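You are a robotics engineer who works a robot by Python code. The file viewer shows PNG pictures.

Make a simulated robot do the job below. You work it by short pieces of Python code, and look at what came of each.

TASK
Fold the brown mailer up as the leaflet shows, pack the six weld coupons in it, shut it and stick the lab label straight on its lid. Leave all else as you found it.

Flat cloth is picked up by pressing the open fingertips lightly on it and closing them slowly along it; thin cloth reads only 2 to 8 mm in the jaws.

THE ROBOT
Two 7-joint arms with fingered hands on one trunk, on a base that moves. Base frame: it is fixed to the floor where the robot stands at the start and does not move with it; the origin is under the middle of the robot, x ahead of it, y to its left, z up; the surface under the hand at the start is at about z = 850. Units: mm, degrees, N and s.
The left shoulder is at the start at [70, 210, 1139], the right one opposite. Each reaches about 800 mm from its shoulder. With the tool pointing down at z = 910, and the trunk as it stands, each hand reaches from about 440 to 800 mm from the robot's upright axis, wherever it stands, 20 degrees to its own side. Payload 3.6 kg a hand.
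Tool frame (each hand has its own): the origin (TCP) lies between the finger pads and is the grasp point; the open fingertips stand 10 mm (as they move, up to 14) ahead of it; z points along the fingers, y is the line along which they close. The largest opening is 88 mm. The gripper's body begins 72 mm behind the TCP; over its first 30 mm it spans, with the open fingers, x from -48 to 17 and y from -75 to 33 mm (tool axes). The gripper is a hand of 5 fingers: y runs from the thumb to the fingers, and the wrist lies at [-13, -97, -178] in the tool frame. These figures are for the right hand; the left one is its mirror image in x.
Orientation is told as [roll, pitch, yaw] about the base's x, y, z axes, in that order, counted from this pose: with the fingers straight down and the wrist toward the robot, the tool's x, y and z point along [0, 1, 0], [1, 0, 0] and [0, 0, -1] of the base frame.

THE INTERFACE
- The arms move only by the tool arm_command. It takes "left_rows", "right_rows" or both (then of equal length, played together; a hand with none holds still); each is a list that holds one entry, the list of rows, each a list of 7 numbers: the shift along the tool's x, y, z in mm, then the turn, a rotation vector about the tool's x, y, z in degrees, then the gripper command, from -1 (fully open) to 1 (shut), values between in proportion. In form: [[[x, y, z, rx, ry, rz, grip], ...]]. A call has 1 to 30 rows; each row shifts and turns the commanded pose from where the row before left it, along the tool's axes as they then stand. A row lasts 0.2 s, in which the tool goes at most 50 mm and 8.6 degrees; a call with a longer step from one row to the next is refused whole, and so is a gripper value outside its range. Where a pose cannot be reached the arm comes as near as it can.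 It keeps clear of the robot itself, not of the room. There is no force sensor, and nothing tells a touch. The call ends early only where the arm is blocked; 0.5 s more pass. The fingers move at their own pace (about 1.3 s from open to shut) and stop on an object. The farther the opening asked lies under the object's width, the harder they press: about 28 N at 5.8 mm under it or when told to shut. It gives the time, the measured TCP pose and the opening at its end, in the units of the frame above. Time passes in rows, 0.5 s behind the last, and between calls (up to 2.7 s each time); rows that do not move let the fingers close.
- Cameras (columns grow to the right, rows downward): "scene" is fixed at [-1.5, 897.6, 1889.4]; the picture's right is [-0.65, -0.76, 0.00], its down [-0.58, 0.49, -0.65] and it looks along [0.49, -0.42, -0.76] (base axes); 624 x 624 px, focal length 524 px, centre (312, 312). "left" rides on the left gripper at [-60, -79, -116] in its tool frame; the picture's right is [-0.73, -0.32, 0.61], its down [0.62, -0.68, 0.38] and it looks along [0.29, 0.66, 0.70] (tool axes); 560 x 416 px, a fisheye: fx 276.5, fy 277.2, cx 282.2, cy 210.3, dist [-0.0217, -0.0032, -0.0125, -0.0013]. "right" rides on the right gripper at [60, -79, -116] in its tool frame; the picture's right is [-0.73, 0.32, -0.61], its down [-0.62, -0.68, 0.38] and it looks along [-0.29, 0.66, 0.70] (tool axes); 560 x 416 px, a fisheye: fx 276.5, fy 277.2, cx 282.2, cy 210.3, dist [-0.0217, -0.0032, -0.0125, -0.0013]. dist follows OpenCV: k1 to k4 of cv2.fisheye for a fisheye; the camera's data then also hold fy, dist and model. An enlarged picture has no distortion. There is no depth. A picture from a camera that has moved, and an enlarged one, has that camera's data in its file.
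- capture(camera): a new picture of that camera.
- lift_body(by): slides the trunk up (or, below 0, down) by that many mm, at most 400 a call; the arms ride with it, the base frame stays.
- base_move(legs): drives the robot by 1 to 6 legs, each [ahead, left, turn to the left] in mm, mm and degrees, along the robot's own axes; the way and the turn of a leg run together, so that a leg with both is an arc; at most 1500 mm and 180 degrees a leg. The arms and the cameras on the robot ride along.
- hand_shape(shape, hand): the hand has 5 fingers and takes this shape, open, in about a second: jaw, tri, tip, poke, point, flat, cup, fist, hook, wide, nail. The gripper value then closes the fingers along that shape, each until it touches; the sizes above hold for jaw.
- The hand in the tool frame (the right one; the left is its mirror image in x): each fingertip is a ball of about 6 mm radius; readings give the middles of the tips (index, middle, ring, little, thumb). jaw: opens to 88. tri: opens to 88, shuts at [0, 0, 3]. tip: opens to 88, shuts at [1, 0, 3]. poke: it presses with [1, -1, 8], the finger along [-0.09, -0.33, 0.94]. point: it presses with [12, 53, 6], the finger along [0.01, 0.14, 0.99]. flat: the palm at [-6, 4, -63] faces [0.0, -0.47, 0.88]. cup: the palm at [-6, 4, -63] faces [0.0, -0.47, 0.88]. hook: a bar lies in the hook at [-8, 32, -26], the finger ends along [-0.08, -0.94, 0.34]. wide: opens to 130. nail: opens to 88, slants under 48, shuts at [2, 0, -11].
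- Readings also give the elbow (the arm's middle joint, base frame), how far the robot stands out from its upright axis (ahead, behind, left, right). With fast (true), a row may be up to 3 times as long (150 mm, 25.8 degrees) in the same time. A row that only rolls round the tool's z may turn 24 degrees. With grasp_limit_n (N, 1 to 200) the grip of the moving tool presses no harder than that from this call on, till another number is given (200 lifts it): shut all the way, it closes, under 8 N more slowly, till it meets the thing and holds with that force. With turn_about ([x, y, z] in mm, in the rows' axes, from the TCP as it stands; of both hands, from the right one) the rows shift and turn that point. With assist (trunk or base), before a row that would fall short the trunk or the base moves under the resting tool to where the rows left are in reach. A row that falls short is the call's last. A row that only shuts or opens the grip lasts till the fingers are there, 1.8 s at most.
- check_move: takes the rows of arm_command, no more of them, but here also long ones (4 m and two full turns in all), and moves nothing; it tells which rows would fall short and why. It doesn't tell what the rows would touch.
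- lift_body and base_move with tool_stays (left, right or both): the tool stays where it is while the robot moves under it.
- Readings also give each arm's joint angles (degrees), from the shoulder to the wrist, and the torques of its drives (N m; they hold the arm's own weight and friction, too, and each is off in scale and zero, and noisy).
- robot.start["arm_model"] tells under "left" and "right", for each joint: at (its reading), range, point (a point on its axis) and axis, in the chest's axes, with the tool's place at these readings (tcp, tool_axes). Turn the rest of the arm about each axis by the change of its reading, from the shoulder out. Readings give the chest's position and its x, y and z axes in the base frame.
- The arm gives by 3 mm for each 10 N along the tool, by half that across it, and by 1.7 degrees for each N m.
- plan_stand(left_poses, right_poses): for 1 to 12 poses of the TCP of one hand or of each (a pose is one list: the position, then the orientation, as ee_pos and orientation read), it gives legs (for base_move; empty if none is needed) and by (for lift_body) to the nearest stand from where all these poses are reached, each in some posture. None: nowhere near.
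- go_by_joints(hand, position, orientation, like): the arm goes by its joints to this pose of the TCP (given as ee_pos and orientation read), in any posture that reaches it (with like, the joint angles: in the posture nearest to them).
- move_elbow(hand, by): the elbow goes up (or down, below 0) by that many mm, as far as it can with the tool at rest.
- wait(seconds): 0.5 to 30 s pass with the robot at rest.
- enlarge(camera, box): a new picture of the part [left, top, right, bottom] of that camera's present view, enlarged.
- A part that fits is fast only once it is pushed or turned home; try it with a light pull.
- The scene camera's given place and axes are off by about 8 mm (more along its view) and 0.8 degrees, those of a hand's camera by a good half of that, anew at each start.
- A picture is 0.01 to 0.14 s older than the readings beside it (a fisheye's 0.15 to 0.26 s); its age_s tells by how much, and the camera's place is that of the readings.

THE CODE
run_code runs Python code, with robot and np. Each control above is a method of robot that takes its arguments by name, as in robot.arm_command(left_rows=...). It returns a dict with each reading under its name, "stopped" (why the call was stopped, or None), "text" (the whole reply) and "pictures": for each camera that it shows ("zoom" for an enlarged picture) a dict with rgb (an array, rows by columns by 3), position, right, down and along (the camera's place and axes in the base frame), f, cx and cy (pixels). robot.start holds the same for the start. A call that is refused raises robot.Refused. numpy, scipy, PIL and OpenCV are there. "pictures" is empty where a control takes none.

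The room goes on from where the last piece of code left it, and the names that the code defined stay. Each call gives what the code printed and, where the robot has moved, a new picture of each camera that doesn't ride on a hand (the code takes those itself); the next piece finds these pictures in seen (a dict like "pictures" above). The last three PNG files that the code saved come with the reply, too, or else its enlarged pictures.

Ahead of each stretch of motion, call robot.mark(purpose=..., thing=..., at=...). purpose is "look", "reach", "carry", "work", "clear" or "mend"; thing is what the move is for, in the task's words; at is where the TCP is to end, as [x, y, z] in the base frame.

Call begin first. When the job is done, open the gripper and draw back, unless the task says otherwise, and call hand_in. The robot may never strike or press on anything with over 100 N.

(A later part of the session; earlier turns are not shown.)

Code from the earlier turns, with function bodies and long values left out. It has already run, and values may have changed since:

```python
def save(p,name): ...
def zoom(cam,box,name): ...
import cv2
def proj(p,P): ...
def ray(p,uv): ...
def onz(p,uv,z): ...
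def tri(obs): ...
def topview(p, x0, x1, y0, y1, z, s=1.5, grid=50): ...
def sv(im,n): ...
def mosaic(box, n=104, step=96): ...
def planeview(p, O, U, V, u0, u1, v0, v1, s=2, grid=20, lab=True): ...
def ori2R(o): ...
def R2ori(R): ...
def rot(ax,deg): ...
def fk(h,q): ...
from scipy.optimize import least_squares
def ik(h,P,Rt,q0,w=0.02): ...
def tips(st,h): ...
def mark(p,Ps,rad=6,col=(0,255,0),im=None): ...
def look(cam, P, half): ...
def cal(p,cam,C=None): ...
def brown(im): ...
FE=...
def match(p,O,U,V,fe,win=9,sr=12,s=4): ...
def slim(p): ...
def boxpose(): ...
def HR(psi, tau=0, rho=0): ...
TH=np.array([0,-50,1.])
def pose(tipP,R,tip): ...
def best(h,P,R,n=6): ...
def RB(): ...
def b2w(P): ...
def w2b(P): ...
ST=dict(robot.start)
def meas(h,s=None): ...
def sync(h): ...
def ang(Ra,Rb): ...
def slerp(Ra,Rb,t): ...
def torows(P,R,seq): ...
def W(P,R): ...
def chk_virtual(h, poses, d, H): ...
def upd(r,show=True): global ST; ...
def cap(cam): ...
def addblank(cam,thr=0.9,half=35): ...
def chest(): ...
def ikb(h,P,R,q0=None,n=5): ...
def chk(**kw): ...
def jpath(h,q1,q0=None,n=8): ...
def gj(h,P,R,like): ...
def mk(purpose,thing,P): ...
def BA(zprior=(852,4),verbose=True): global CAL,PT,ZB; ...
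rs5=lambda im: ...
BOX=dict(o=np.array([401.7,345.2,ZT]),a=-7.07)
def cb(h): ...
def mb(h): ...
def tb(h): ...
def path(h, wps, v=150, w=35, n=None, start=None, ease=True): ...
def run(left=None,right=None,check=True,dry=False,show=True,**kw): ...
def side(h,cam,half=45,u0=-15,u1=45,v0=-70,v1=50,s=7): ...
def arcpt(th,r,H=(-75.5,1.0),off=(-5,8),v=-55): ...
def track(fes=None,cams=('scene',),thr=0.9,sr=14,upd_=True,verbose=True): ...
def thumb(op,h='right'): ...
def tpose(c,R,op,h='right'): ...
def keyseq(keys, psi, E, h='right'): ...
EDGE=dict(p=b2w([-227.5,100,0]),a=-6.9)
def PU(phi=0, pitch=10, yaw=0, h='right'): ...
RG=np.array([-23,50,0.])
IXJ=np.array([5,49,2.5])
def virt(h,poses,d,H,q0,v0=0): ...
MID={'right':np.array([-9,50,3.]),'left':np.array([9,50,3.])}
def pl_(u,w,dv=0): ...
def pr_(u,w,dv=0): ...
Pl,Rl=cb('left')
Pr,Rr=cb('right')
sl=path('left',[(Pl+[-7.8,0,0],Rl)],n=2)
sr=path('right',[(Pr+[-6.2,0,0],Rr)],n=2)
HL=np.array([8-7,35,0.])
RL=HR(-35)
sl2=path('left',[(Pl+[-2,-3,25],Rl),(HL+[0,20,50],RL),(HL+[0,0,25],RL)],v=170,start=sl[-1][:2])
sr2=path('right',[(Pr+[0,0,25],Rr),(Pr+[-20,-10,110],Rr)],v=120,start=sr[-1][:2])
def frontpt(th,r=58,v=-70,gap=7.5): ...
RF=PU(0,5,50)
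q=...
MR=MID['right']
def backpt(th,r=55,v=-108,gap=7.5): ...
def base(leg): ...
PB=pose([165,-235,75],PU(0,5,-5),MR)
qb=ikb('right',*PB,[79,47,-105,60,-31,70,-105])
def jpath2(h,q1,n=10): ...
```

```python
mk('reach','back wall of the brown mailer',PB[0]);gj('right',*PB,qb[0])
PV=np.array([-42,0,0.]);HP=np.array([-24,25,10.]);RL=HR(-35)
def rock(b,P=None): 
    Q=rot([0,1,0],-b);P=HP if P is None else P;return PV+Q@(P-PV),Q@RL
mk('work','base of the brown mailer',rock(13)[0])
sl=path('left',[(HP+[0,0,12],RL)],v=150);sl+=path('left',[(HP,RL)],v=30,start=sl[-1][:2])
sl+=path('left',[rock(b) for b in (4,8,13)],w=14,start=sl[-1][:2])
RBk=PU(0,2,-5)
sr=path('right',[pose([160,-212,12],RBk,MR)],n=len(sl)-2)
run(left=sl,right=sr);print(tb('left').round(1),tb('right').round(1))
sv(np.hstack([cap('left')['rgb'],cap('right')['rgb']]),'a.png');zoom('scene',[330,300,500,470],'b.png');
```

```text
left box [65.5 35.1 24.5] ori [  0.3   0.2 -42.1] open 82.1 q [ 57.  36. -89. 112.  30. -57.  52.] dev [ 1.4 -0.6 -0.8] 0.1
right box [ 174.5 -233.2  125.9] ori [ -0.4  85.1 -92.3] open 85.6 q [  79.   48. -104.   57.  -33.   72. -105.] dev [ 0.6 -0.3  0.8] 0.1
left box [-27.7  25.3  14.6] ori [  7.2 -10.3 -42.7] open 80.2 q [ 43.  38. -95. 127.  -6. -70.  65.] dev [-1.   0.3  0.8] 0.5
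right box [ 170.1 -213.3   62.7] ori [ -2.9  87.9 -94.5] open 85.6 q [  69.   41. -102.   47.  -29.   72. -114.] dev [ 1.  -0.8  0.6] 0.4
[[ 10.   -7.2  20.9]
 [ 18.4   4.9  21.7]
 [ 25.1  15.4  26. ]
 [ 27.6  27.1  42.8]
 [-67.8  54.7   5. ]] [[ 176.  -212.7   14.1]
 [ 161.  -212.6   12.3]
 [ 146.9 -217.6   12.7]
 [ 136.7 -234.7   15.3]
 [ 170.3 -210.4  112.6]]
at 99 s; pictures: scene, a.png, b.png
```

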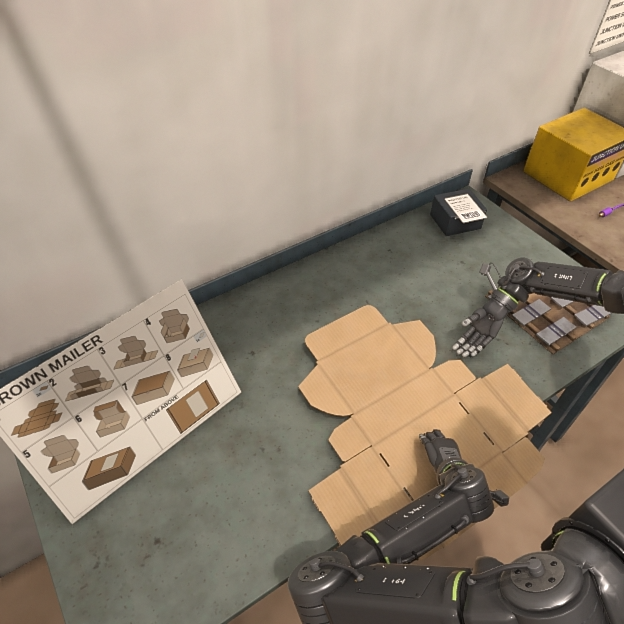

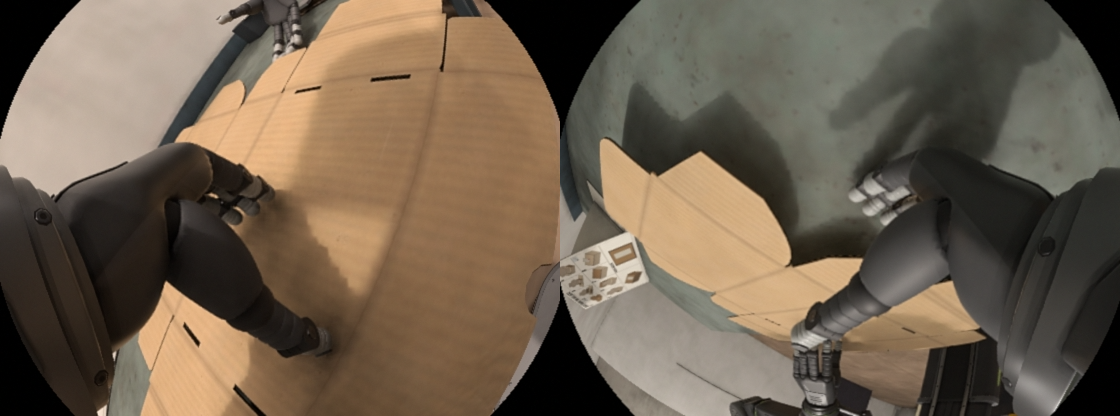

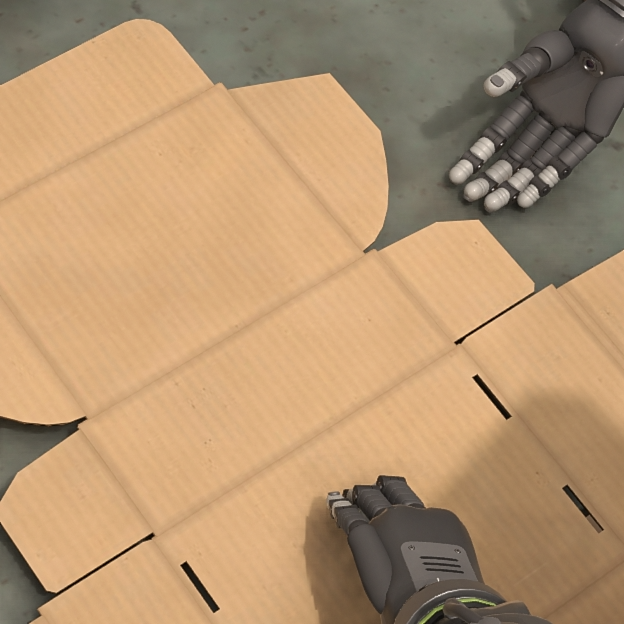

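```python
zs=cal(robot.enlarge(camera='scene',box=[330,300,500,470])['pictures']['zoom'],'scene');pr=cal(cap('right'),'right')
for nm,a,b in [('apex',(367,250),(230,265)),('flap far',(331,73),(140,152)),('lid corner',(222,84),(92,174)),('ear',(438,222),(297,259))]:
    X,e=tri([(zs,a),(pr,b)]);print(nm,w2b(X).round(1),e)
```

```text
apex [ 153.6 -112.2   30.1] [1.2, 1.2]
flap far [ 270.  -177.    47.9] [1.1, 1.1]
lid corner [ 300.2 -107.7   51.3] [1.0, 1.0]
ear [ 139.9 -173.4   25.6] [10.3, 10.3]
at 101 s; pictures: 741_zoom.png
```

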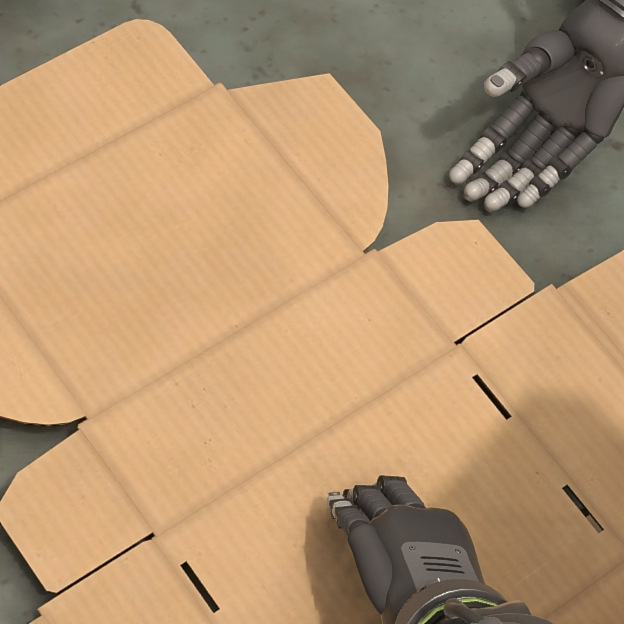

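```python
def backpose(th,r=88,v=-101):
    phi=np.interp(th,[10,25,70,125],[0,22,70,92]);pit=np.interp(th,[10,35,90,125],[2,-14,-18,-18]);yaw=np.interp(th,[10,45],[-5,0])
    t=np.radians(th);lag=np.radians(th-phi);gap=7.5+max(14*np.sin(lag),0)
    return pose(backpt(th,r,v,gap),PU(phi,pit,yaw),MR)
q=ST['right_joint angles']
for th in (25,45,70,90,100,115):
    P,R=backpose(th);r=ikb('right',P,R,q);q=r[0];print(th,q.round(),r[1:],'wrist',(P+R@[-13,-97,-178]).round(),'thumb',(P+R@TH).round())
sl=path('left',[rock(17)],n=3)
sr=path('right',[pose([164,-190,10],RBk,MR),pose([165,-103,11],PU(5,0,-5),MR)],v=80)
n1=len(sr);sl=sl+[sl[-1]]*(n1-len(sl))
sl+=path('left',[rock(b) for b in (12,6,0)]+[rock(-2,HP-[0,0,0.5])],n=7,start=sl[-1][:2])
sr+=path('right',[backpose(22),backpose(30)],n=7,start=sr[-1][:2])
mk('work','back wall of the brown mailer',sr[-1][0])
run(left=sl,right=sr);print(tb('left').round(1),tb('right').round(1),ST['left_joint torques'],ST['right_joint torques'])
sv(np.hstack([cap('left')['rgb'],cap('right')['rgb']]),'a.png');zoom('scene',[300,280,500,480],'b.png');
```

```text
25 [  46.   44.  -67.   73.  -49.   51. -115.] (np.float64(0.0), 30, array([-137., -398.,  245.])) wrist [ 120. -300.  146.] thumb [ 132. -116.  127.]
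45 [  23.   40.  -35.   81.  -59.   54. -134.] (np.float64(0.0), 27, array([-200., -389.,  185.])) wrist [  76. -313.  125.] thumb [  85. -128.  134.]
70 [   6.   30.  -12.   89.  -66.   60. -158.] (np.float64(0.0), 14, array([-260., -353.,  138.])) wrist [  29. -316.  108.] thumb [  28. -131.  123.]
90 [   1.   28.   -7.   93.  -66.   64. -167.] (np.float64(0.0), 5, array([-286., -345.,  130.])) wrist [   5. -319.  103.] thumb [  -3. -134.  118.]
100 [  -3.   26.   -4.   95.  -67.   65. -171.] (np.float64(0.1), 1, array([-301., -338.,  125.])) wrist [ -10. -319.   98.] thumb [ -19. -134.  112.]
115 [  -6.   10.   12.   98.  -82.   81. -172.] (np.float64(6.2), 0, array([-320., -261.,   99.])) wrist [ -32. -319.   86.] thumb [ -42. -134.   99.]
left box [-21.9  24.8  12.9] ori [ -1.3   0.7 -42.4] open 82.9 q [ 49.  38. -92. 124.  17. -65.  61.] dev [ 1.7 -0.2  4. ] 1.1
right box [ 141.1 -112.4   84.9] ori [107.6  61.2  15.5] open 85.1 q [  57.   48.  -88.   75.  -24.   43. -135.] dev [-2.3  0.5 -1. ] 0.2
[[ 16.   -7.9  10.3]
 [ 23.3   3.2   9.2]
 [ 32.   14.6  11.4]
 [ 38.6  26.3  27. ]
 [-62.7  53.8  12.4]] [[ 166.5 -101.6   46. ]
 [ 155.2 -100.2   37.2]
 [ 142.7 -104.4   30.2]
 [ 132.8 -121.7   23.1]
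 [ 119.1 -120.6  129. ]] [6.59, 2.36, 2.21, 0.23, 0.38, -0.53, 0.03] [11.36, 2.76, 6.41, 2.04, 0.89, 0.66, 0.04]
at 106 s; pictures: scene, a.png, b.png
```

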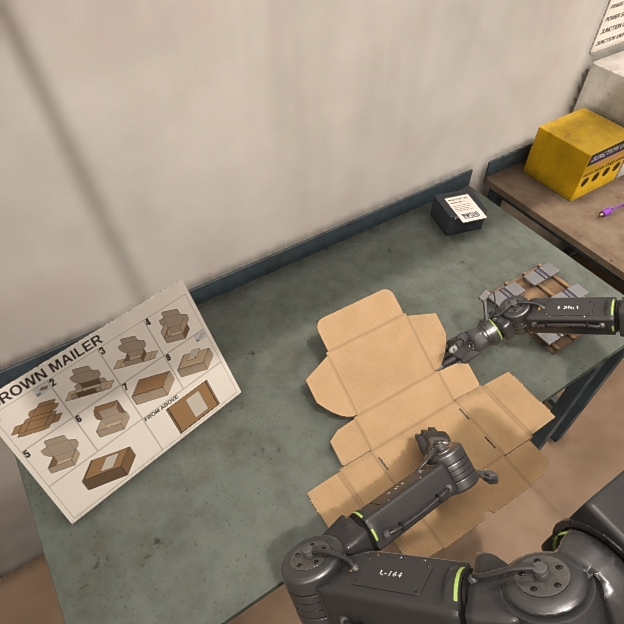

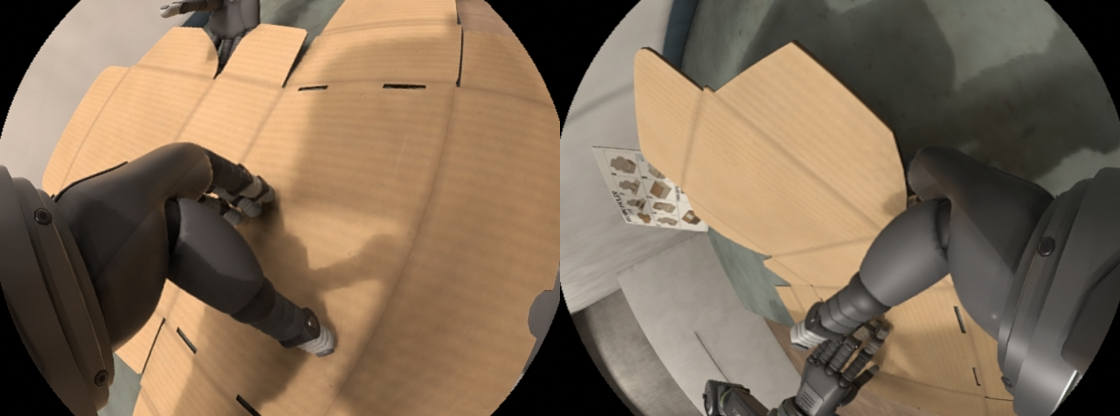

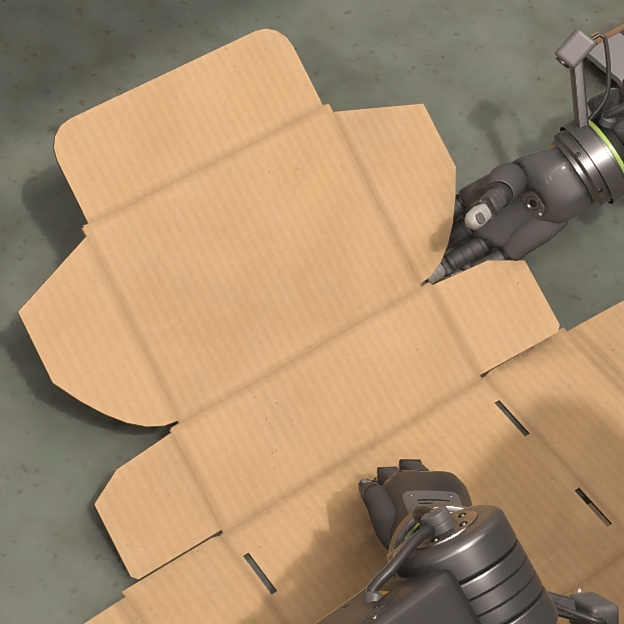

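```python
def handmodel(h='right',op=88):
    S=[];f=1-op/88
    def cap_(nm,a,b,ra,rb,n=4):
        for t in np.linspace(0,1,n): S.append((nm,np.array(a,float)+(np.array(b,float)-a)*t,ra+(rb-ra)*t))
    for nm,x,tip,shut,pip in [('idx',5,(5,49,2.5),(5,6,3),(5,38,-30)),('mid',-9,(-9,50,3),(-9,6,3),(-9,52,-32)),('ring',-23,(-23,50,0),(-23,6,0),(-23,48,-33)),('lit',-37,(-36,48,-16),(-36,8,-10),(-37,41,-42))]:
        tp=np.array(tip)*(1-f)+np.array(shut)*f;pp=np.array(pip)+[0,-14*f,4*f]
        cap_(nm+'T',tp,pp,6.3,8,4);cap_(nm+'P',pp,(x,24,-70),8,9,4)
    tp=np.array([0,-50,1])*(1-f)+np.array([0,-7,3])*f
    ip=np.array([0,-40,-14])*(1-f)+np.array([0,-14,-14])*f
    cap_('thT',tp,ip,8,9,3);cap_('thM',ip,(0,-30+5*f,-45),9,12,4);cap_('thB',(0,-30+5*f,-45),(0,-32,-82),12,16,3)
    for x in (3,-13,-33): cap_('palm',(x,18,-76),(x,-42,-108),14,17,5)
    cap_('flange',(-13,-55,-121),(-13,-70,-141),36,38,2);cap_('wrist',(-13,-90,-168),(-13,-97,-178),52,52,2)
    cap_('cam',(64,-87,-125),(64,-87,-125),22,22,1);cap_('arm',(20,-65,-128),(55,-83,-127),8,8,3)
    C=np.array([s[1] for s in S]);r=np.array([s[2] for s in S])
    if h=='left': C[:,0]*=-1
    return [s[0] for s in S],C,r
def backpose2(th,phi,pit,p2,rr=72,v=-103):
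    R=rot([0,0,1],p2)@PU(phi,pit,0);t=np.radians(th);n=np.array([-np.sin(t),0,np.cos(t)]);e=np.array([np.cos(t),0,np.sin(t)]);H=np.array([77,0,1.5])
    P=H+rr*e+[0,v,0]-R@RG
    nm,C,r=handmodel();X=P+C@R.T;d=(X-H)@n+r+1.5
    tipm=np.array([k.endswith('T') and not k.startswith('th') for k in nm])&(X[:,1]>-128)
    i=np.argmax(np.where(tipm,d,-1e9));P=P-n*d[i];X=P+C@R.T;d=d-d[i]
    rad=(X-H)@e
    ear=(X[:,1]+r>-187)&(rad-r<72)&~tipm&~np.array([k.startswith('th') for k in nm]);j=np.argmax(np.where(ear,d,-1e9))
    th_=np.array([k.startswith('th') for k in nm])
    return P,R,f"lead {nm[i]} r{rad[i]:.0f} v{X[i,1]:.0f}; ear {nm[j]} {d[j]:.0f} v{X[j,1]:.0f}; low {(X[:,2]-r).min():.0f}; thumb r{rad[th_].round()[[0,5,9]]} v{X[th_,1].round()[[0,5,9]]} d{d[th_].round()[[0,5,9]]}"
q=ST['right_joint angles'];BK=[]
for a in [(30,27,-11,2),(45,40,-16,3),(60,50,-18,4),(75,58,-18,6),(90,63,-18,9),(100,66,-18,11),(112,68,-18,13),(120,69,-18,14)]:
    P,R,s=backpose2(*a);r=ikb('right',P,R,q);q=r[0];print(a,q.round(),r[1:],s,P.round());BK.append((a[0],P,R))
print(cb('right')[0])
print(chk(right=[b[1:] for b in BK[1:]]))
```

```text
(30, 27, -11, 2) [  40.   43.  -58.   72.  -49.   53. -123.] (np.float64(0.0), 28, array([-151., -394.,  226.])) lead idxT r101 v-123; ear palm 34 v-195; low 14; thumb r[101. 100. 101.] v[-122. -153. -199.] d[95. 74. 68.] [ 144. -113.   82.]
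(45, 40, -16, 3) [  30.   41.  -44.   75.  -51.   57. -136.] (np.float64(0.0), 24, array([-178., -392.,  202.])) lead idxT r101 v-123; ear palm 27 v-198; low 27; thumb r[104. 103. 104.] v[-132. -161. -205.] d[94. 70. 59.] [ 121. -117.   98.]
(60, 50, -18, 4) [  23.   40.  -35.   79.  -53.   60. -145.] (np.float64(0.0), 21, array([-201., -390.,  186.])) lead ringT r72 v-103; ear palm 23 v-199; low 38; thumb r[112. 109. 107.] v[-137. -164. -208.] d[90. 65. 51.] [  99. -120.  108.]
(75, 58, -18, 6) [  17.   40.  -28.   84.  -55.   62. -151.] (np.float64(0.0), 19, array([-221., -389.,  176.])) lead ringT r72 v-103; ear palm 20 v-199; low 47; thumb r[123. 116. 112.] v[-140. -166. -209.] d[83. 57. 43.] [  77. -121.  114.]
(90, 63, -18, 9) [  15.   40.  -26.   86.  -54.   64. -157.] (np.float64(0.0), 15, array([-231., -392.,  173.])) lead litT r59 v-119; ear palm 14 v-200; low 51; thumb r[136. 124. 116.] v[-144. -169. -211.] d[70. 45. 29.] [  56. -123.  116.]
(100, 66, -18, 11) [  13.   40.  -26.   86.  -53.   66. -161.] (np.float64(0.0), 11, array([-237., -393.,  172.])) lead litT r59 v-119; ear palm 10 v-200; low 51; thumb r[143. 127. 117.] v[-147. -171. -212.] d[59. 35. 19.] [  43. -125.  114.]
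(112, 68, -18, 13) [  12.   41.  -25.   87.  -53.   67. -164.] (np.float64(0.0), 8, array([-243., -395.,  172.])) lead litT r59 v-119; ear palm 5 v-200; low 50; thumb r[152. 131. 116.] v[-150. -173. -213.] d[43. 21.  6.] [  29. -126.  112.]
(120, 69, -18, 14) [  11.   41.  -25.   88.  -52.   68. -166.] (np.float64(0.0), 6, array([-248., -396.,  171.])) lead litT r60 v-119; ear palm 3 v-200; low 48; thumb r[156. 132. 114.] v[-152. -173. -213.] d[31. 11. -3.] [  21. -127.  109.]
[ 143.39101571 -112.97079426   85.91315332]
every row is in reach
right fingertips at the last pose, as now bent (base frame): [[260.0, 260.0, 950.0], [263.0, 262.0, 934.0], [259.0, 259.0, 920.0], [259.0, 243.0, 906.0], [182.0, 219.0, 976.0]]
at 106 s; pictures: scene
```

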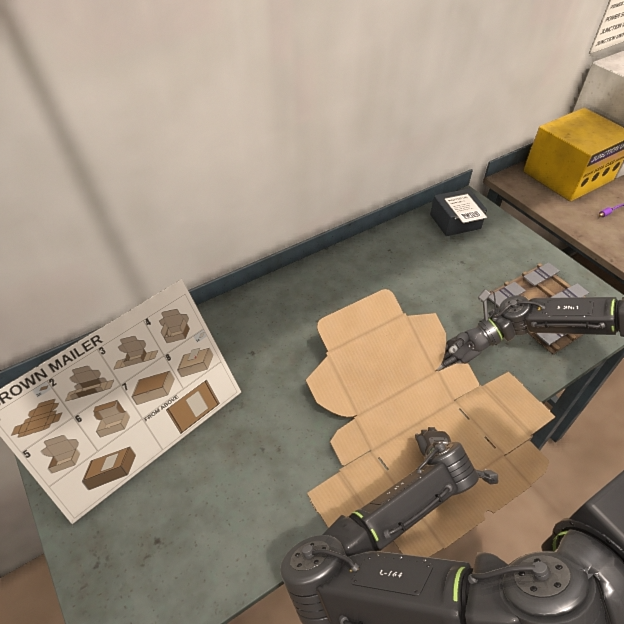

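```python
def bk(th):
    A=np.array([(30,27,-11,2),(45,40,-16,3),(60,50,-18,4),(75,58,-18,6),(90,64,-18,9),(100,68,-18,10),(112,71,-18,11),(120,73,-18,11),(130,74,-18,11)],float)
    return backpose2(th,*[np.interp(th,A[:,0],A[:,i]) for i in (1,2,3)])[:2]
mk('work','back wall of the brown mailer',bk(103)[0])
run(right=path('right',[bk(t) for t in (40,50,60,70,80,90,97,103)],v=60,w=25))
print(tb('right').round(1),ST['left_joint torques'],ST['right_joint torques'])
zs=cal(zoom('scene',[290,290,510,510],'b.png'),'scene');pl=cal(cap('left'),'left');pr=cal(cap('right'),'right')
sv(np.hstack([pl['rgb'],pr['rgb']]),'a.png')
```

```text
left box [-21.   22.9  13.7] ori [ -1.3   0.6 -42.4] open 87.8 q [ 49.  38. -92. 124.  17. -65.  61.] dev [ 2.7 -2.1  4.8] 1.1
right box [  38.2 -124.8  113.5] ori [96.9 20.1 22.5] open 85.1 q [  19.   49.  -41.   88.  -38.   57. -173.] dev [ 0.5 -0.2  1. ] 0.1
[[  71.8 -101.9  103.5]
 [  74.7  -99.2   88.3]
 [  71.6 -103.2   73.6]
 [  72.4 -119.    61.5]
 [  -3.  -147.   131.2]] [5.55, 1.48, 1.26, 1.55, 0.83, -0.49, 0.04] [5.59, 5.56, 4.33, 4.07, 0.43, 0.66, 0.09]
at 110 s; pictures: scene, b.png, a.png
```

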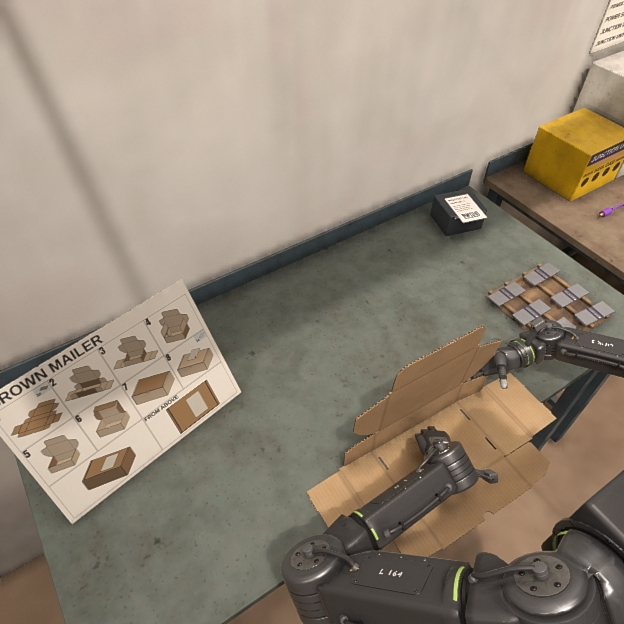

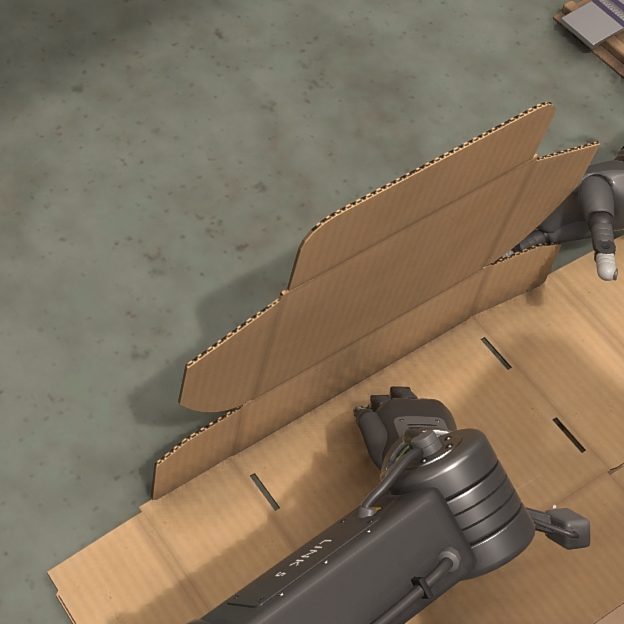

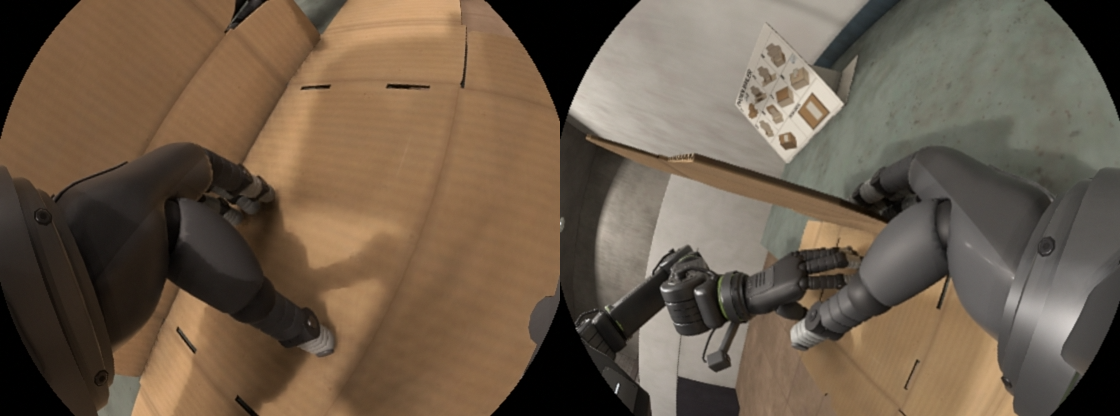

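```python
MIDW=1.4
PAN={} # name:(parent,hinge point,axis,outline)
PAN['base']=(None,None,None,[(-77,-118.5),(77,-118.5),(77,118.5),(-77,118.5)])
PAN['front']=('base',(-77,0),(0,1),[(-77,-115.5),(-155,-115.5),(-155,-11),(-145,0),(-155,11),(-155,115.5),(-77,115.5)])
PAN['back']=('base',(77,0),(0,-1),[(77,-115.5),(155,-115.5),(155,115.5),(77,115.5)])
PAN['lid']=('back',(155,0),(0,-1),[(155,-107.5),(304.5,-107.5),(304.5,107.5),(155,107.5)])
PAN['tuck']=('lid',(303,0),(0,-1),[(303,-102.5),(355,-102.5),(370,-96),(377,-81),(377,81),(370,96),(355,102.5),(303,102.5)])
for s,S in ((1,'L'),(-1,'R')):
    m=lambda pts:[(a,b*s) for a,b in pts]
    PAN['fe'+S]=('front',(0,114.5*s),(s,0),m([(-80,114.5),(-80,183.5),(-84,187.5),(-137,187.5),(-150,162),(-153,114.5)]))
    PAN['be'+S]=('back',(0,114.5*s),(s,0),m([(80,114.5),(80,183.5),(84,187.5),(137,187.5),(150,162),(153,114.5)]))
    PAN['dust'+S]=('lid',(0,106.5*s),(s,0),m([(157.5,106.5),(160,122),(168,136),(180,148),(200,165),(221,176),(274,176),(298,106.5)]))
    PAN['out'+S]=('base',(0,118.5*s),(s,0),m([(-78,118.5),(-78,197),(78,197),(78,118.5)]))
    PAN['sp'+S]=('out'+S,(0,196.5*s),(s,0),m([(-74.5,196.5),(-74.5,203),(74.5,203),(74.5,196.5)]))
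    PAN['in'+S]=('sp'+S,(0,203*s),(s,0),m([(-74.5,203),(-71.5,279.5),(-55,279.5),(-53,283),(-28,283),(-26,279.5),(26,279.5),(28,283),(53,283),(55,279.5),(71.5,279.5),(74.5,203)]))
ANG={k:0. for k in PAN}
def xf(name,A=None):
    A=A or ANG;par,hp,ax,_=PAN[name]
    if par is None: return np.eye(3),np.zeros(3)
    Rp,tp=xf(par,A);Rh=rot([ax[0],ax[1],0],A[name]);p=np.array([hp[0],hp[1],MIDW])
    return Rp@Rh,tp+Rp@(p-Rh@p)
def ppt(name,uv,A=None,w=MIDW):
    R,t=xf(name,A);uv=np.atleast_2d(np.array(uv,float));return np.c_[uv,np.full(len(uv),w)]@R.T+t
def overlay(p,A=None,names=None,col=(0,255,0),im=None):
    im=p['rgb'].copy() if im is None else im
    for k in (names or PAN):
        Q=ppt(k,PAN[k][3],A);Q=np.vstack([Q,Q[:1]]);Q=np.vstack([np.linspace(a,b,8) for a,b in zip(Q,Q[1:])])
        Pw=b2w(Q);ok=(Pw-p['position'])@p['along']>5;uv=(proj(p,Pw)-.5)*16
        for i in range(len(Q)-1):
            if ok[i] and ok[i+1] and np.abs(uv[i:i+2]).max()<1e5: cv2.line(im,tuple(int(x) for x in uv[i]),tuple(int(x) for x in uv[i+1]),col,1,cv2.LINE_AA,4)
    return im
def fit(picks,free,pose_=False):
    o0=BOX['o'].copy();a0=BOX['a']
    def setx(x):
        for k,v in zip(free,x): ANG[k]=float(v)
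        if pose_: BOX['o']=o0+np.r_[x[-3:-1],0];BOX['a']=a0+x[-1]
    def f(x):
        setx(x);r=[]
        for p,k,fp,uv in picks:
            Pw=b2w(ppt(k,fp)[0]);r+=list((proj(p,Pw)-uv)*np.linalg.norm(Pw-p['position'])/p['f'])
        return np.r_[r,(x-x0)*0.01]
    x0=np.r_[[ANG[k] for k in free],[0,0,0] if pose_ else []]
    s=least_squares(f,x0,diff_step=None,x_scale=1.0);setx(s.x);print({k:round(ANG[k],1) for k in free},'dpose',s.x[len(free):].round(2),'res',s.fun[:2*len(picks)].round(1))
SL=[(56,113),(25,113),(-26,113),(-56,113),(55,-111),(24,-111),(-26,-111),(-57,-111),(71,281),(-72,281)]
track(fes=SL,verbose=False)
ANG['back']=103
fit([(zs,'back',(155,115.5),(234,411)),(zs,'lid',(304.5,107.5),(282,292)),(zs,'lid',(304.5,-107.5),(538,157)),(zs,'dustL',(274,176),(189,365)),(zs,'dustR',(274,-176),(598,143)),(zs,'beL',(137,187.5),(157,461)),(zs,'tuck',(377,-81),(545,103))],['back','lid','dustL','dustR','beL','tuck'])
sv(overlay(zs),'a.png');sv(np.hstack([overlay(pl),overlay(pr)]),'b.png')
```

```text
shift [-6.3  3.5] turn -2.08 n 5 5 res [0.4 0.2 0.2 0.5 0.3]
{'o': array([213.7155602 , 371.34940231, 850.        ]), 'a': np.float64(-9.001833316339896)}
{'back': 90.4, 'lid': 2.4, 'dustL': -0.7, 'dustR': 1.7, 'beL': -1.9, 'tuck': 1.1} dpose [] res [ 5.9 -3.9 -0.4  2.5 -1.4 -0.8 -1.7  1.2  0.1 -0.1 -2.2  1.4 -4.7  4.5]
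at 110 s; pictures: a.png, b.png
```

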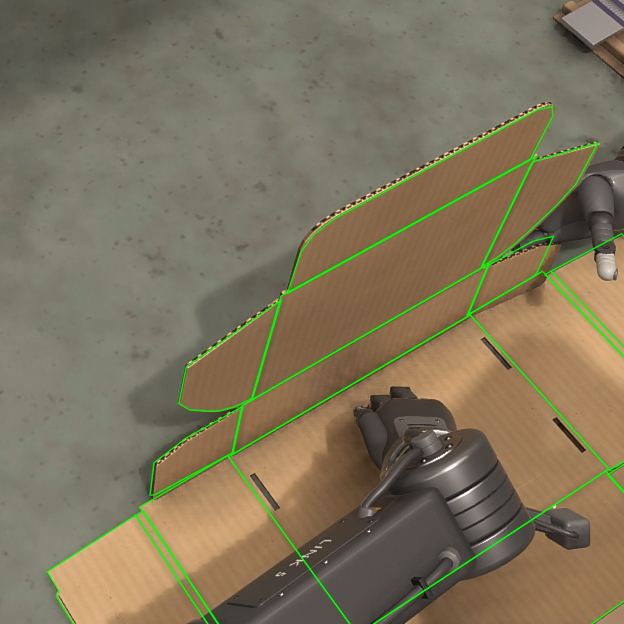

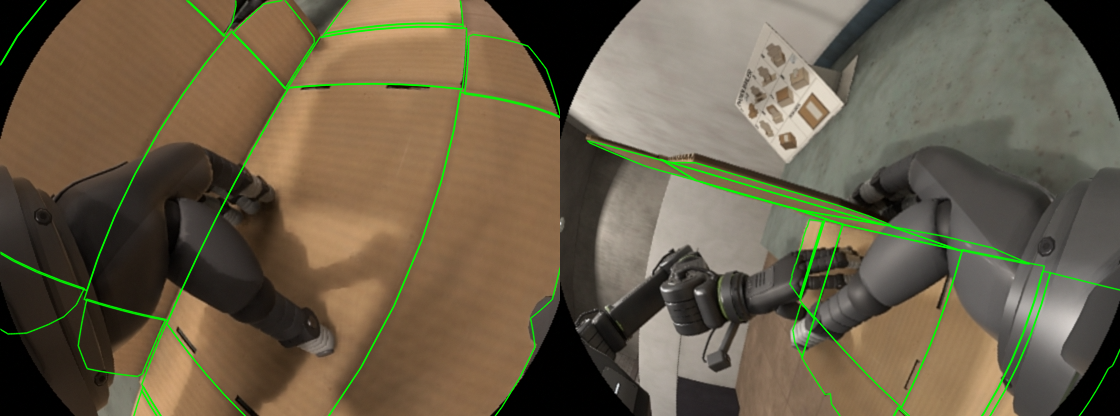

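```python
mk('work','back wall of the brown mailer',bk(72)[0])
run(right=path('right',[bk(t) for t in (90,80,72)],v=60,w=25))
print(tb('right').round(1),ST['left_joint torques'],ST['right_joint torques'])
track(fes=SL,verbose=False)
zs=cal(zoom('scene',[290,270,510,490],'b.png'),'scene');pl=cal(cap('left'),'left');pr=cal(cap('right'),'right')
sv(np.hstack([pl['rgb'],pr['rgb']]),'a.png')
```

```text
left box [-15.   18.5  13.7] ori [ -1.3   0.6 -42.4] open 87.7 q [ 49.  38. -92. 124.  17. -65.  61.] dev [ 3.1 -2.3  4.8] 1.1
right box [  81.9 -121.5  113.6] ori [101.5  31.7  18.1] open 84.3 q [  22.   49.  -43.   88.  -41.   51. -157.] dev [ 0.5 -0.5  0.6] 0.3
[[ 116.2 -101.6   95.9]
 [ 113.9  -99.4   80.3]
 [ 107.2 -103.5   68.2]
 [ 104.6 -119.6   55.4]
 [  43.9 -140.   140.4]] [5.3, 1.77, 0.75, 1.81, 1.08, -0.6, 0.03] [6.6, 5.75, 5.18, 4.02, 0.63, 0.3, 0.03]
shift [-0.1  0. ] turn -0.07 n 5 5 res [0.2 0.4 0.3 0.3 0.1]
{'o': array([213.5995015 , 371.37569763, 850.        ]), 'a': np.float64(-9.072710374159746)}
at 111 s; pictures: scene, b.png, a.png
```

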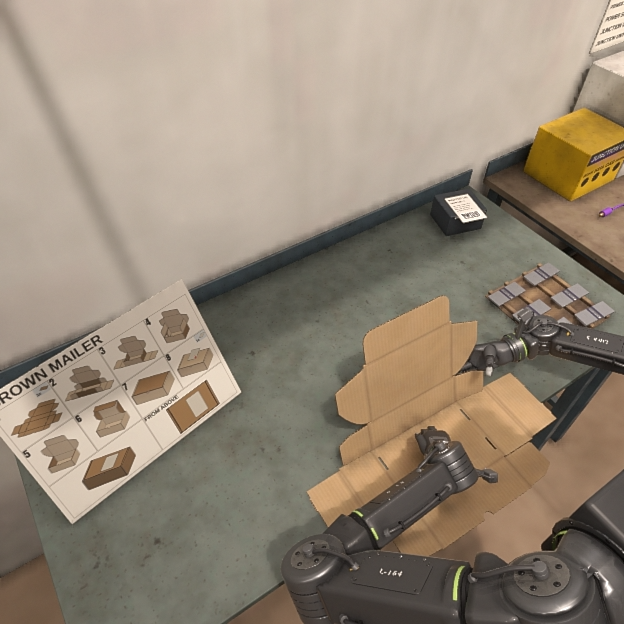

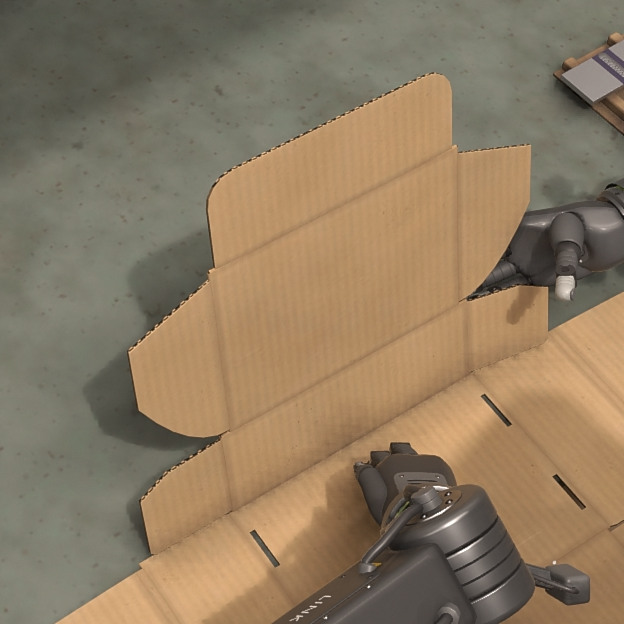

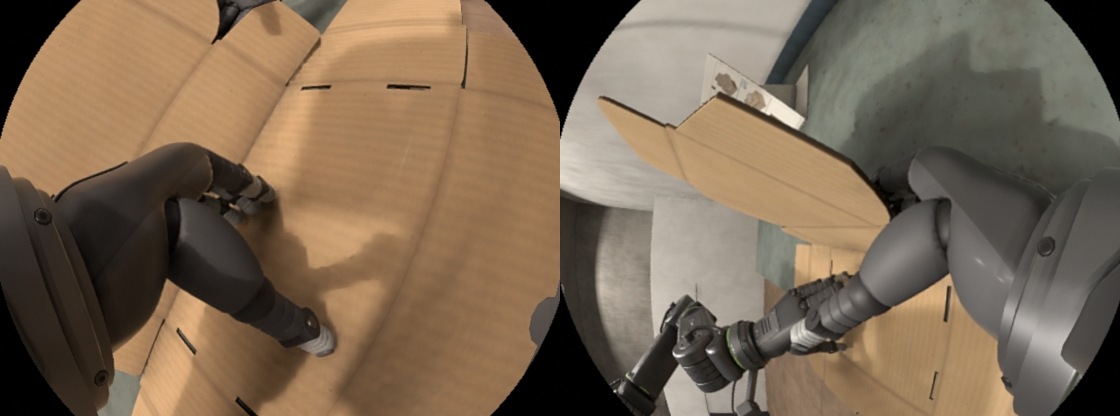

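```python
ANG['back']=70
fit([(zs,'back',(155,115.5),(221,437)),(zs,'lid',(304.5,107.5),(209,270)),(zs,'lid',(304.5,-107.5),(457,146)),(zs,'dustL',(274,176),(128,350)),(zs,'dustR',(274,-176),(531,146)),(zs,'beL',(137,187.5),(140,501)),(zs,'beR',(137,-187.5),(547,288)),(zs,'tuck',(377,-81),(435,73)),(pr,'dustR',(274,-176),(157,96)),(pr,'lid',(304.5,-107.5),(110,128))],['back','lid','dustL','dustR','beL','beR','tuck'])
R,t=xf('back');print('tip gaps',((tb('right')-t)@R)[:,2].round(1))
z=cal(look('right',tips(ST,'right')[1],50),'right')
sv(np.hstack([overlay(zs),cv2.resize(z['rgb'],(624,624))]),'a.png')
```

```text
{'back': 71.4, 'lid': 1.1, 'dustL': -2.7, 'dustR': 2.5, 'beL': -0.8, 'beR': 11.1, 'tuck': 3.1} dpose [] res [-0.   0.3  0.5  3.4  0.1  1.1 -0.9  0.8  0.1 -0.  -0.2  0.2  0.5 -0.6
 -3.   4.5  0.7  0.3  0.1 -2.5]
tip gaps [-5.8 -8.6 -6.1 -7.7 76.9]
at 111 s; pictures: a.png
```

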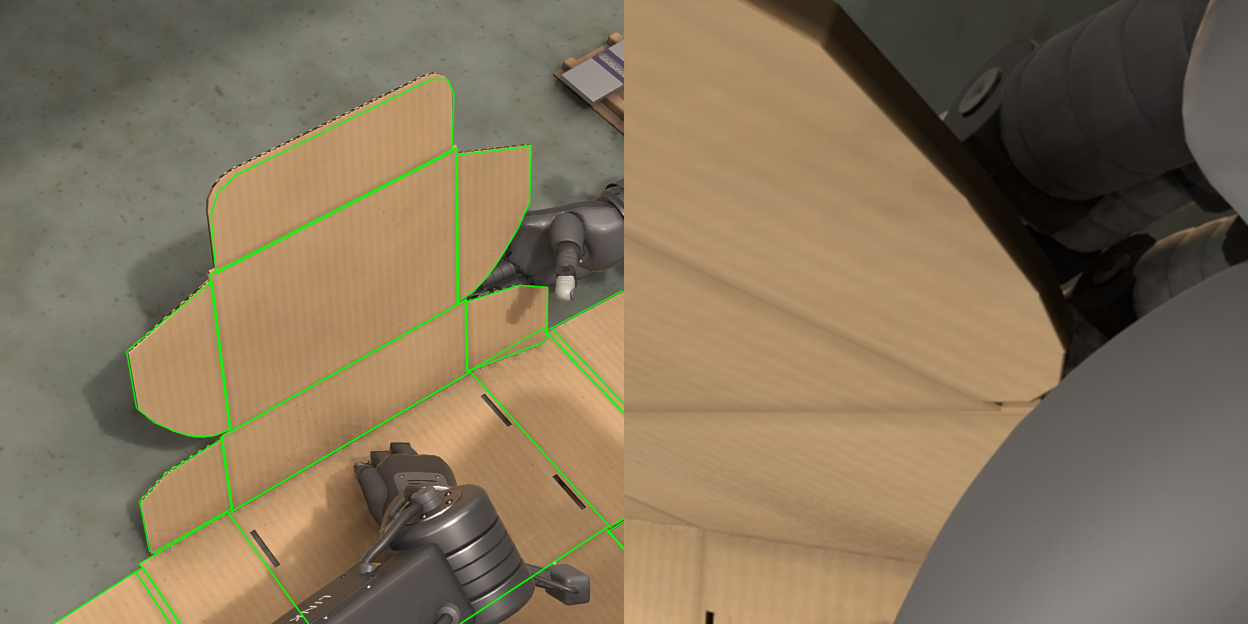

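```python
run(right=path('right',[bk(t) for t in (62,52,45)],v=60,w=25))
print(tb('right').round(1))
zs=cal(zoom('scene',[290,270,510,490],'b.png'),'scene');pr=cal(cap('right'),'right')
sv(overlay(pr),'a.png')
```

```text
left box [-15.   18.5  13.9] ori [ -1.3   0.6 -42.4] open 87.7 q [ 49.  38. -92. 124.  17. -65.  61.] dev [ 3.  -2.4  5. ] 1.1
right box [ 121.2 -115.6   98.8] ori [108.3  47.5  18.1] open 86.7 q [  30.   47.  -50.   81.  -44.   50. -138.] dev [-0.1  1.9  0.8] 0.1
[[ 152.1  -98.8   68.7]
 [ 143.9  -97.2   56.7]
 [ 133.8 -101.2   47.2]
 [ 126.5 -117.4   36.5]
 [  91.3 -130.1  136.1]]
at 113 s; pictures: scene, b.png, a.png
```

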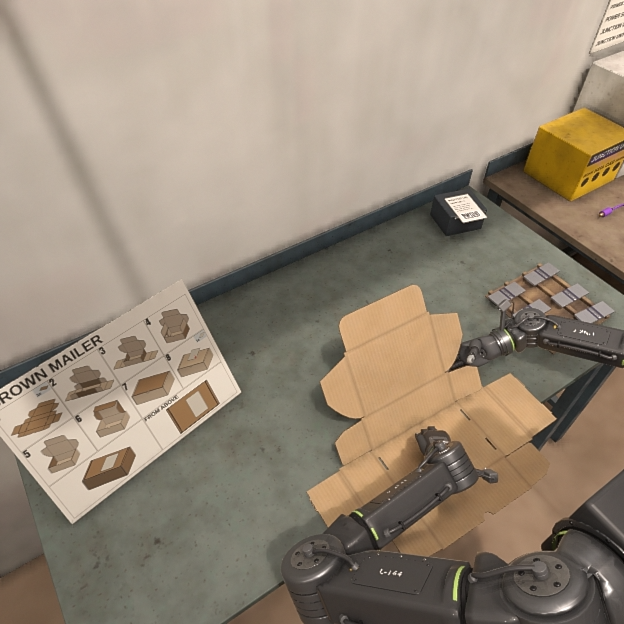

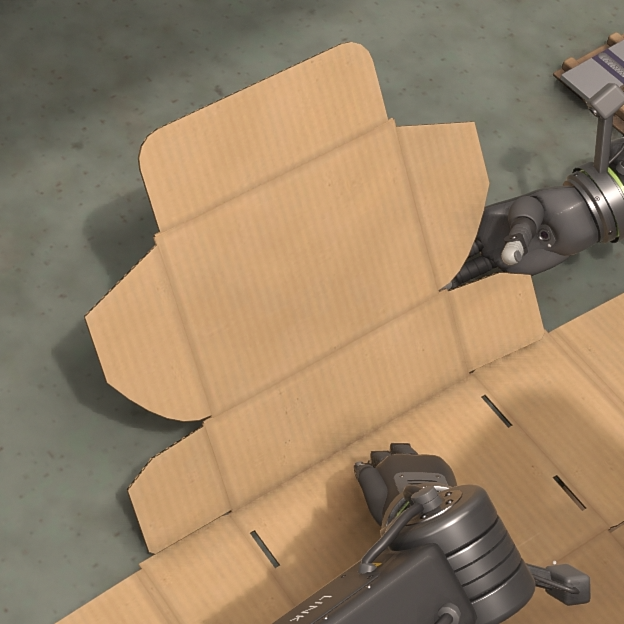

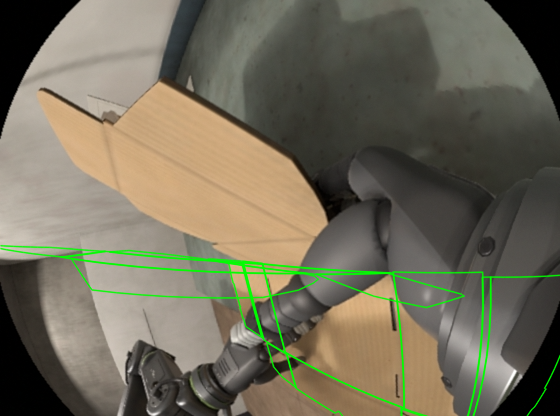

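```python
ANG['back']=48
fit([(zs,'back',(155,115.5),(203,422)),(zs,'lid',(304.5,107.5),(154,235)),(zs,'lid',(304.5,-107.5),(394,119)),(zs,'dustL',(274,176),(84,316)),(zs,'dustR',(274,-176),(474,122)),(zs,'beL',(137,187.5),(128,489)),(zs,'beR',(137,-187.5),(529,275)),(zs,'tuck',(377,-81),(351,42)),(pr,'dustR',(274,-176),(161,79)),(pr,'lid',(304.5,-107.5),(105,122))],['back','lid','dustL','dustR','beL','beR','tuck'])
R,t=xf('back');print('tip gaps',((tb('right')-t)@R)[:,2].round(1),ST['right_fingertips'])
```

```text
{'back': 53.4, 'lid': -0.1, 'dustL': 0.2, 'dustR': 1.4, 'beL': 0.2, 'beR': 10.8, 'tuck': 10.5} dpose [] res [-0.2  0.3 -0.7  1.1 -2.8 -0.3 -0.1  0.2 -3.  -1.3 -0.3  0.4  0.5 -0.9
 -1.2  3.1 -1.6  1.8 -1.6  1.8]
tip gaps [-18.7 -19.3 -16.9 -17.4  70.3] [[5.0, 45.9, 2.6], [-8.9, 50.3, 3.4], [-22.9, 50.0, -0.1], [-36.0, 48.5, -16.1], [0.4, -50.0, 1.0]]
at 113 s; pictures: none, as the robot has not moved
```

```python
def polydist(Q,poly):
    A=np.array(poly,float);B=np.roll(A,-1,0);E=B-A
    D=Q[:,None,:2]-A[None];t=np.clip((D*E).sum(-1)/(E*E).sum(-1),0,1)
    de=np.linalg.norm(D-t[...,None]*E,axis=-1).min(1)
    y=Q[:,1:2];cr=((A[:,1]>y)!=(B[:,1]>y))&(Q[:,0:1]<A[:,0]+(y-A[:,1])*E[:,0]/np.where(E[:,1]==0,1e-9,E[:,1]))
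    de[cr.sum(1)%2==1]=0
    return np.hypot(de,Q[:,2]-MIDW)-MIDW
HM={}
def hm(h,op):
    k=(h,int(op))
    if k not in HM: HM[k]=handmodel(h,op)
    return HM[k]
def clear(h,P,R,op=88,A=None,other=None,model=None):
    nm,C,r=model or hm(h,op);X=P+C@R.T;out={}
    for k in PAN:
        Rp,t=xf(k,A);out[k]=polydist((X-t)@Rp,PAN[k][3])-r
    e=w2b(EDGE['p']);n=rot([0,0,1],EDGE['a']-BOX['a'])[:,0];du=np.maximum(-(X-e)@n,0);dz=np.maximum(X[:,2],0)+np.maximum(-60-X[:,2],0)
    out['table']=np.hypot(du,dz)-r
    if other is not None:
        oh,oP,oR,oop=other;_,C2,r2=hm(oh,oop);Y=oP+C2@oR.T
        out['other']=(np.linalg.norm(X[:,None]-Y[None],axis=-1)-r2).min(1)-r
    return nm,out,X
def rep(h,P,R,op=88,A=None,other=None,lim=8,model=None):
    nm,out,X=clear(h,P,R,op,A,other,model);s=[]
    for k,d in out.items():
        seen={}
        for i in np.argsort(d):
            if d[i]<lim and nm[i] not in seen: seen[nm[i]]=int(round(d[i]))
        if seen: s.append(k+':'+','.join(f'{a}{b:+d}' for a,b in list(seen.items())[:4]))
    return ' | '.join(s)
ANG.update(lid=0,tuck=0,dustL=0,dustR=0,beL=0,beR=8)
print('edge',w2b(EDGE['p']),EDGE['a']-BOX['a'],'robot',w2b(ST['chest position']))
LH=pose([-3,-60,7],HR(-25,-4),MID['left'])
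r=ikb('left',*LH,ST['left_joint angles']);print(r)
for th in (120,127,133): print(th,rep('left',*LH,A=dict(ANG,back=th)))
for th in (110,120,127):
  for a in [(66,-18,8),(62,-12,4),(70,-10,0),(76,-6,0),(80,-10,-5),(85,-10,-8),(90,-12,-10)]:
    P,R,s=backpose2(th,*a,rr=74,v=-103);r=ikb('right',P,R,ST['right_joint angles'])
    print(th,a,r[0].round(),r[1:3],s.split(';')[0],'##',rep('right',P,R,A=dict(ANG,back=th),other=('left',*LH,88),lim=3))
```

```text
edge [-37.63394548  91.78961994   0.        ] 2.1727103741597453 robot [-378.93543648  -12.08031057  401.4       ]
(array([  80.90602011,    8.86144183, -125.58800567,  120.44762469,
         25.93150944,  -70.68560362,  107.79910763]), np.float64(0.0), 10, array([-21., 236., 337.]))
120 base:midT-2,idxT-2,ringT+1 | front:thT+5 | table:midT+1,idxT+1,ringT+4
127 base:midT-2,idxT-2,ringT+1 | front:thT+5 | lid:wrist+4,palm+7,flange+8 | tuck:wrist-12,flange+8 | table:midT+1,idxT+1,ringT+4
133 base:midT-2,idxT-2,ringT+1 | front:thT+5 | lid:flange-15,wrist-10,palm-6,litP-1 | tuck:wrist-41,flange-17 | table:midT+1,idxT+1,ringT+4
110 (66, -18, 8) [   2.   38.  -16.   96.  -60.   62. -156.] (np.float64(0.0), 16) lead litT r62 v-119 ## back:litT+1 | beR:litT+1 | dustR:thB-4,thM-4
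110 (62, -12, 4) [  -5.   36.  -11.  106.  -71.   53. -143.] (np.float64(0.0), 28) lead litT r64 v-119 ## back:litT+1 | beR:litT+1,litP+2 | dustR:thB-4,thM-4
110 (70, -10, 0) [ -12.   28.   -4.  109.  -78.   52. -149.] (np.float64(0.0), 23) lead litT r64 v-119 ## back:litT+1 | beR:litP-4,palm+0,litT+0
110 (76, -6, 0) [ -15.   23.   -0.  111.  -82.   50. -155.] (np.float64(0.0), 17) lead litT r64 v-128 ## back:litT+3 | beR:litP-5,palm-1,litT+1
110 (80, -10, -5) [ -16.   18.    2.  110.  -81.   53. -162.] (np.float64(0.0), 10) lead litT r63 v-128 ## back:litT+3 | beR:litP-6,palm-3,litT+0
110 (85, -10, -8) [ -18.   13.    5.  111.  -82.   53. -169.] (np.float64(0.1), 3) lead litT r63 v-128 ## beR:litP-9,palm-3,litT-1,ringP+1
110 (90, -12, -10) [ -16.    1.   13.  111.  -90.   65. -172.] (np.float64(7.9), 0) lead litT r63 v-128 ## beR:litP-9,palm-4,litT-1,ringP+0 | dustR:idxP+0
120 (66, -18, 8) [  -1.   38.  -14.   98.  -61.   62. -156.] (np.float64(0.0), 16) lead litT r63 v-119 ## back:litT+1 | beR:litT+1 | dustR:thM-12,thB-6,thT-1
120 (62, -12, 4) [  -7.   36.   -9.  107.  -72.   53. -143.] (np.float64(0.0), 28) lead litT r65 v-119 ## back:litT+1 | beR:litT+1,litP+3 | dustR:thM-12,thB-9,thT-4
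120 (70, -10, 0) [ -14.   28.   -3.  111.  -78.   52. -150.] (np.float64(0.0), 22) lead litT r65 v-119 ## back:litT+1 | beR:litP-2,litT+0 | dustR:thB-5,thM-3
120 (76, -6, 0) [ -17.   22.    0.  113.  -82.   51. -156.] (np.float64(0.0), 16) lead litT r66 v-128 ## back:litT+3 | beR:litP-3,litT+1 | dustR:thB+3
120 (80, -10, -5) [ -18.   17.    3.  112.  -81.   53. -163.] (np.float64(0.0), 9) lead litT r65 v-128 ## back:litT+3 | beR:litP-5,litT+0,palm+1
120 (85, -10, -8) [ -20.   12.    5.  112.  -82.   54. -170.] (np.float64(0.1), 2) lead litT r65 v-128 ## beR:litP-7,litT-1,palm+1
120 (90, -12, -10) [ -18.    1.   13.  112.  -90.   65. -172.] (np.float64(9.6), 0) lead litT r64 v-128 ## beR:litP-8,litT-1,palm+0
127 (66, -18, 8) [  -2.   38.  -14.   99.  -61.   62. -157.] (np.float64(0.0), 15) lead litT r64 v-119 ## back:litT+1 | beR:litT+1 | dustR:thT-9,thM-9,thB+1
127 (62, -12, 4) [  -9.   36.   -9.  108.  -72.   53. -144.] (np.float64(0.0), 28) lead litT r67 v-119 ## back:litT+1 | beR:litT+1,litP+3 | dustR:thT-8,thM-5,thB+0
127 (70, -10, 0) [ -16.   27.   -2.  112.  -78.   52. -151.] (np.float64(0.0), 21) lead litT r66 v-119 ## back:litT+1 | beR:litP-1,litT+1 | dustR:thB-12,thM-12,thT-1
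127 (76, -6, 0) [ -19.   21.    1.  114.  -82.   51. -157.] (np.float64(0.0), 15) lead litT r67 v-128 ## back:litT+3 | beR:litP-2,litT+1 | dustR:thB-7,thM-4
127 (80, -10, -5) [ -20.   17.    4.  112.  -81.   53. -164.] (np.float64(0.0), 8) lead litT r66 v-128 ## back:litT+3 | beR:litP-4,litT+0 | dustR:thB+0,thM+2
127 (85, -10, -8) [ -21.   11.    6.  113.  -82.   54. -171.] (np.float64(0.1), 1) lead litT r66 v-128 ## beR:litP-5,litT+0
127 (90, -12, -10) [ -20.    1.   13.  113.  -90.   65. -172.] (np.float64(11.4), 0) lead litT r65 v-128 ## beR:litP-6,litT+0,palm+3
at 113 s; pictures: none, as the robot has not moved
```

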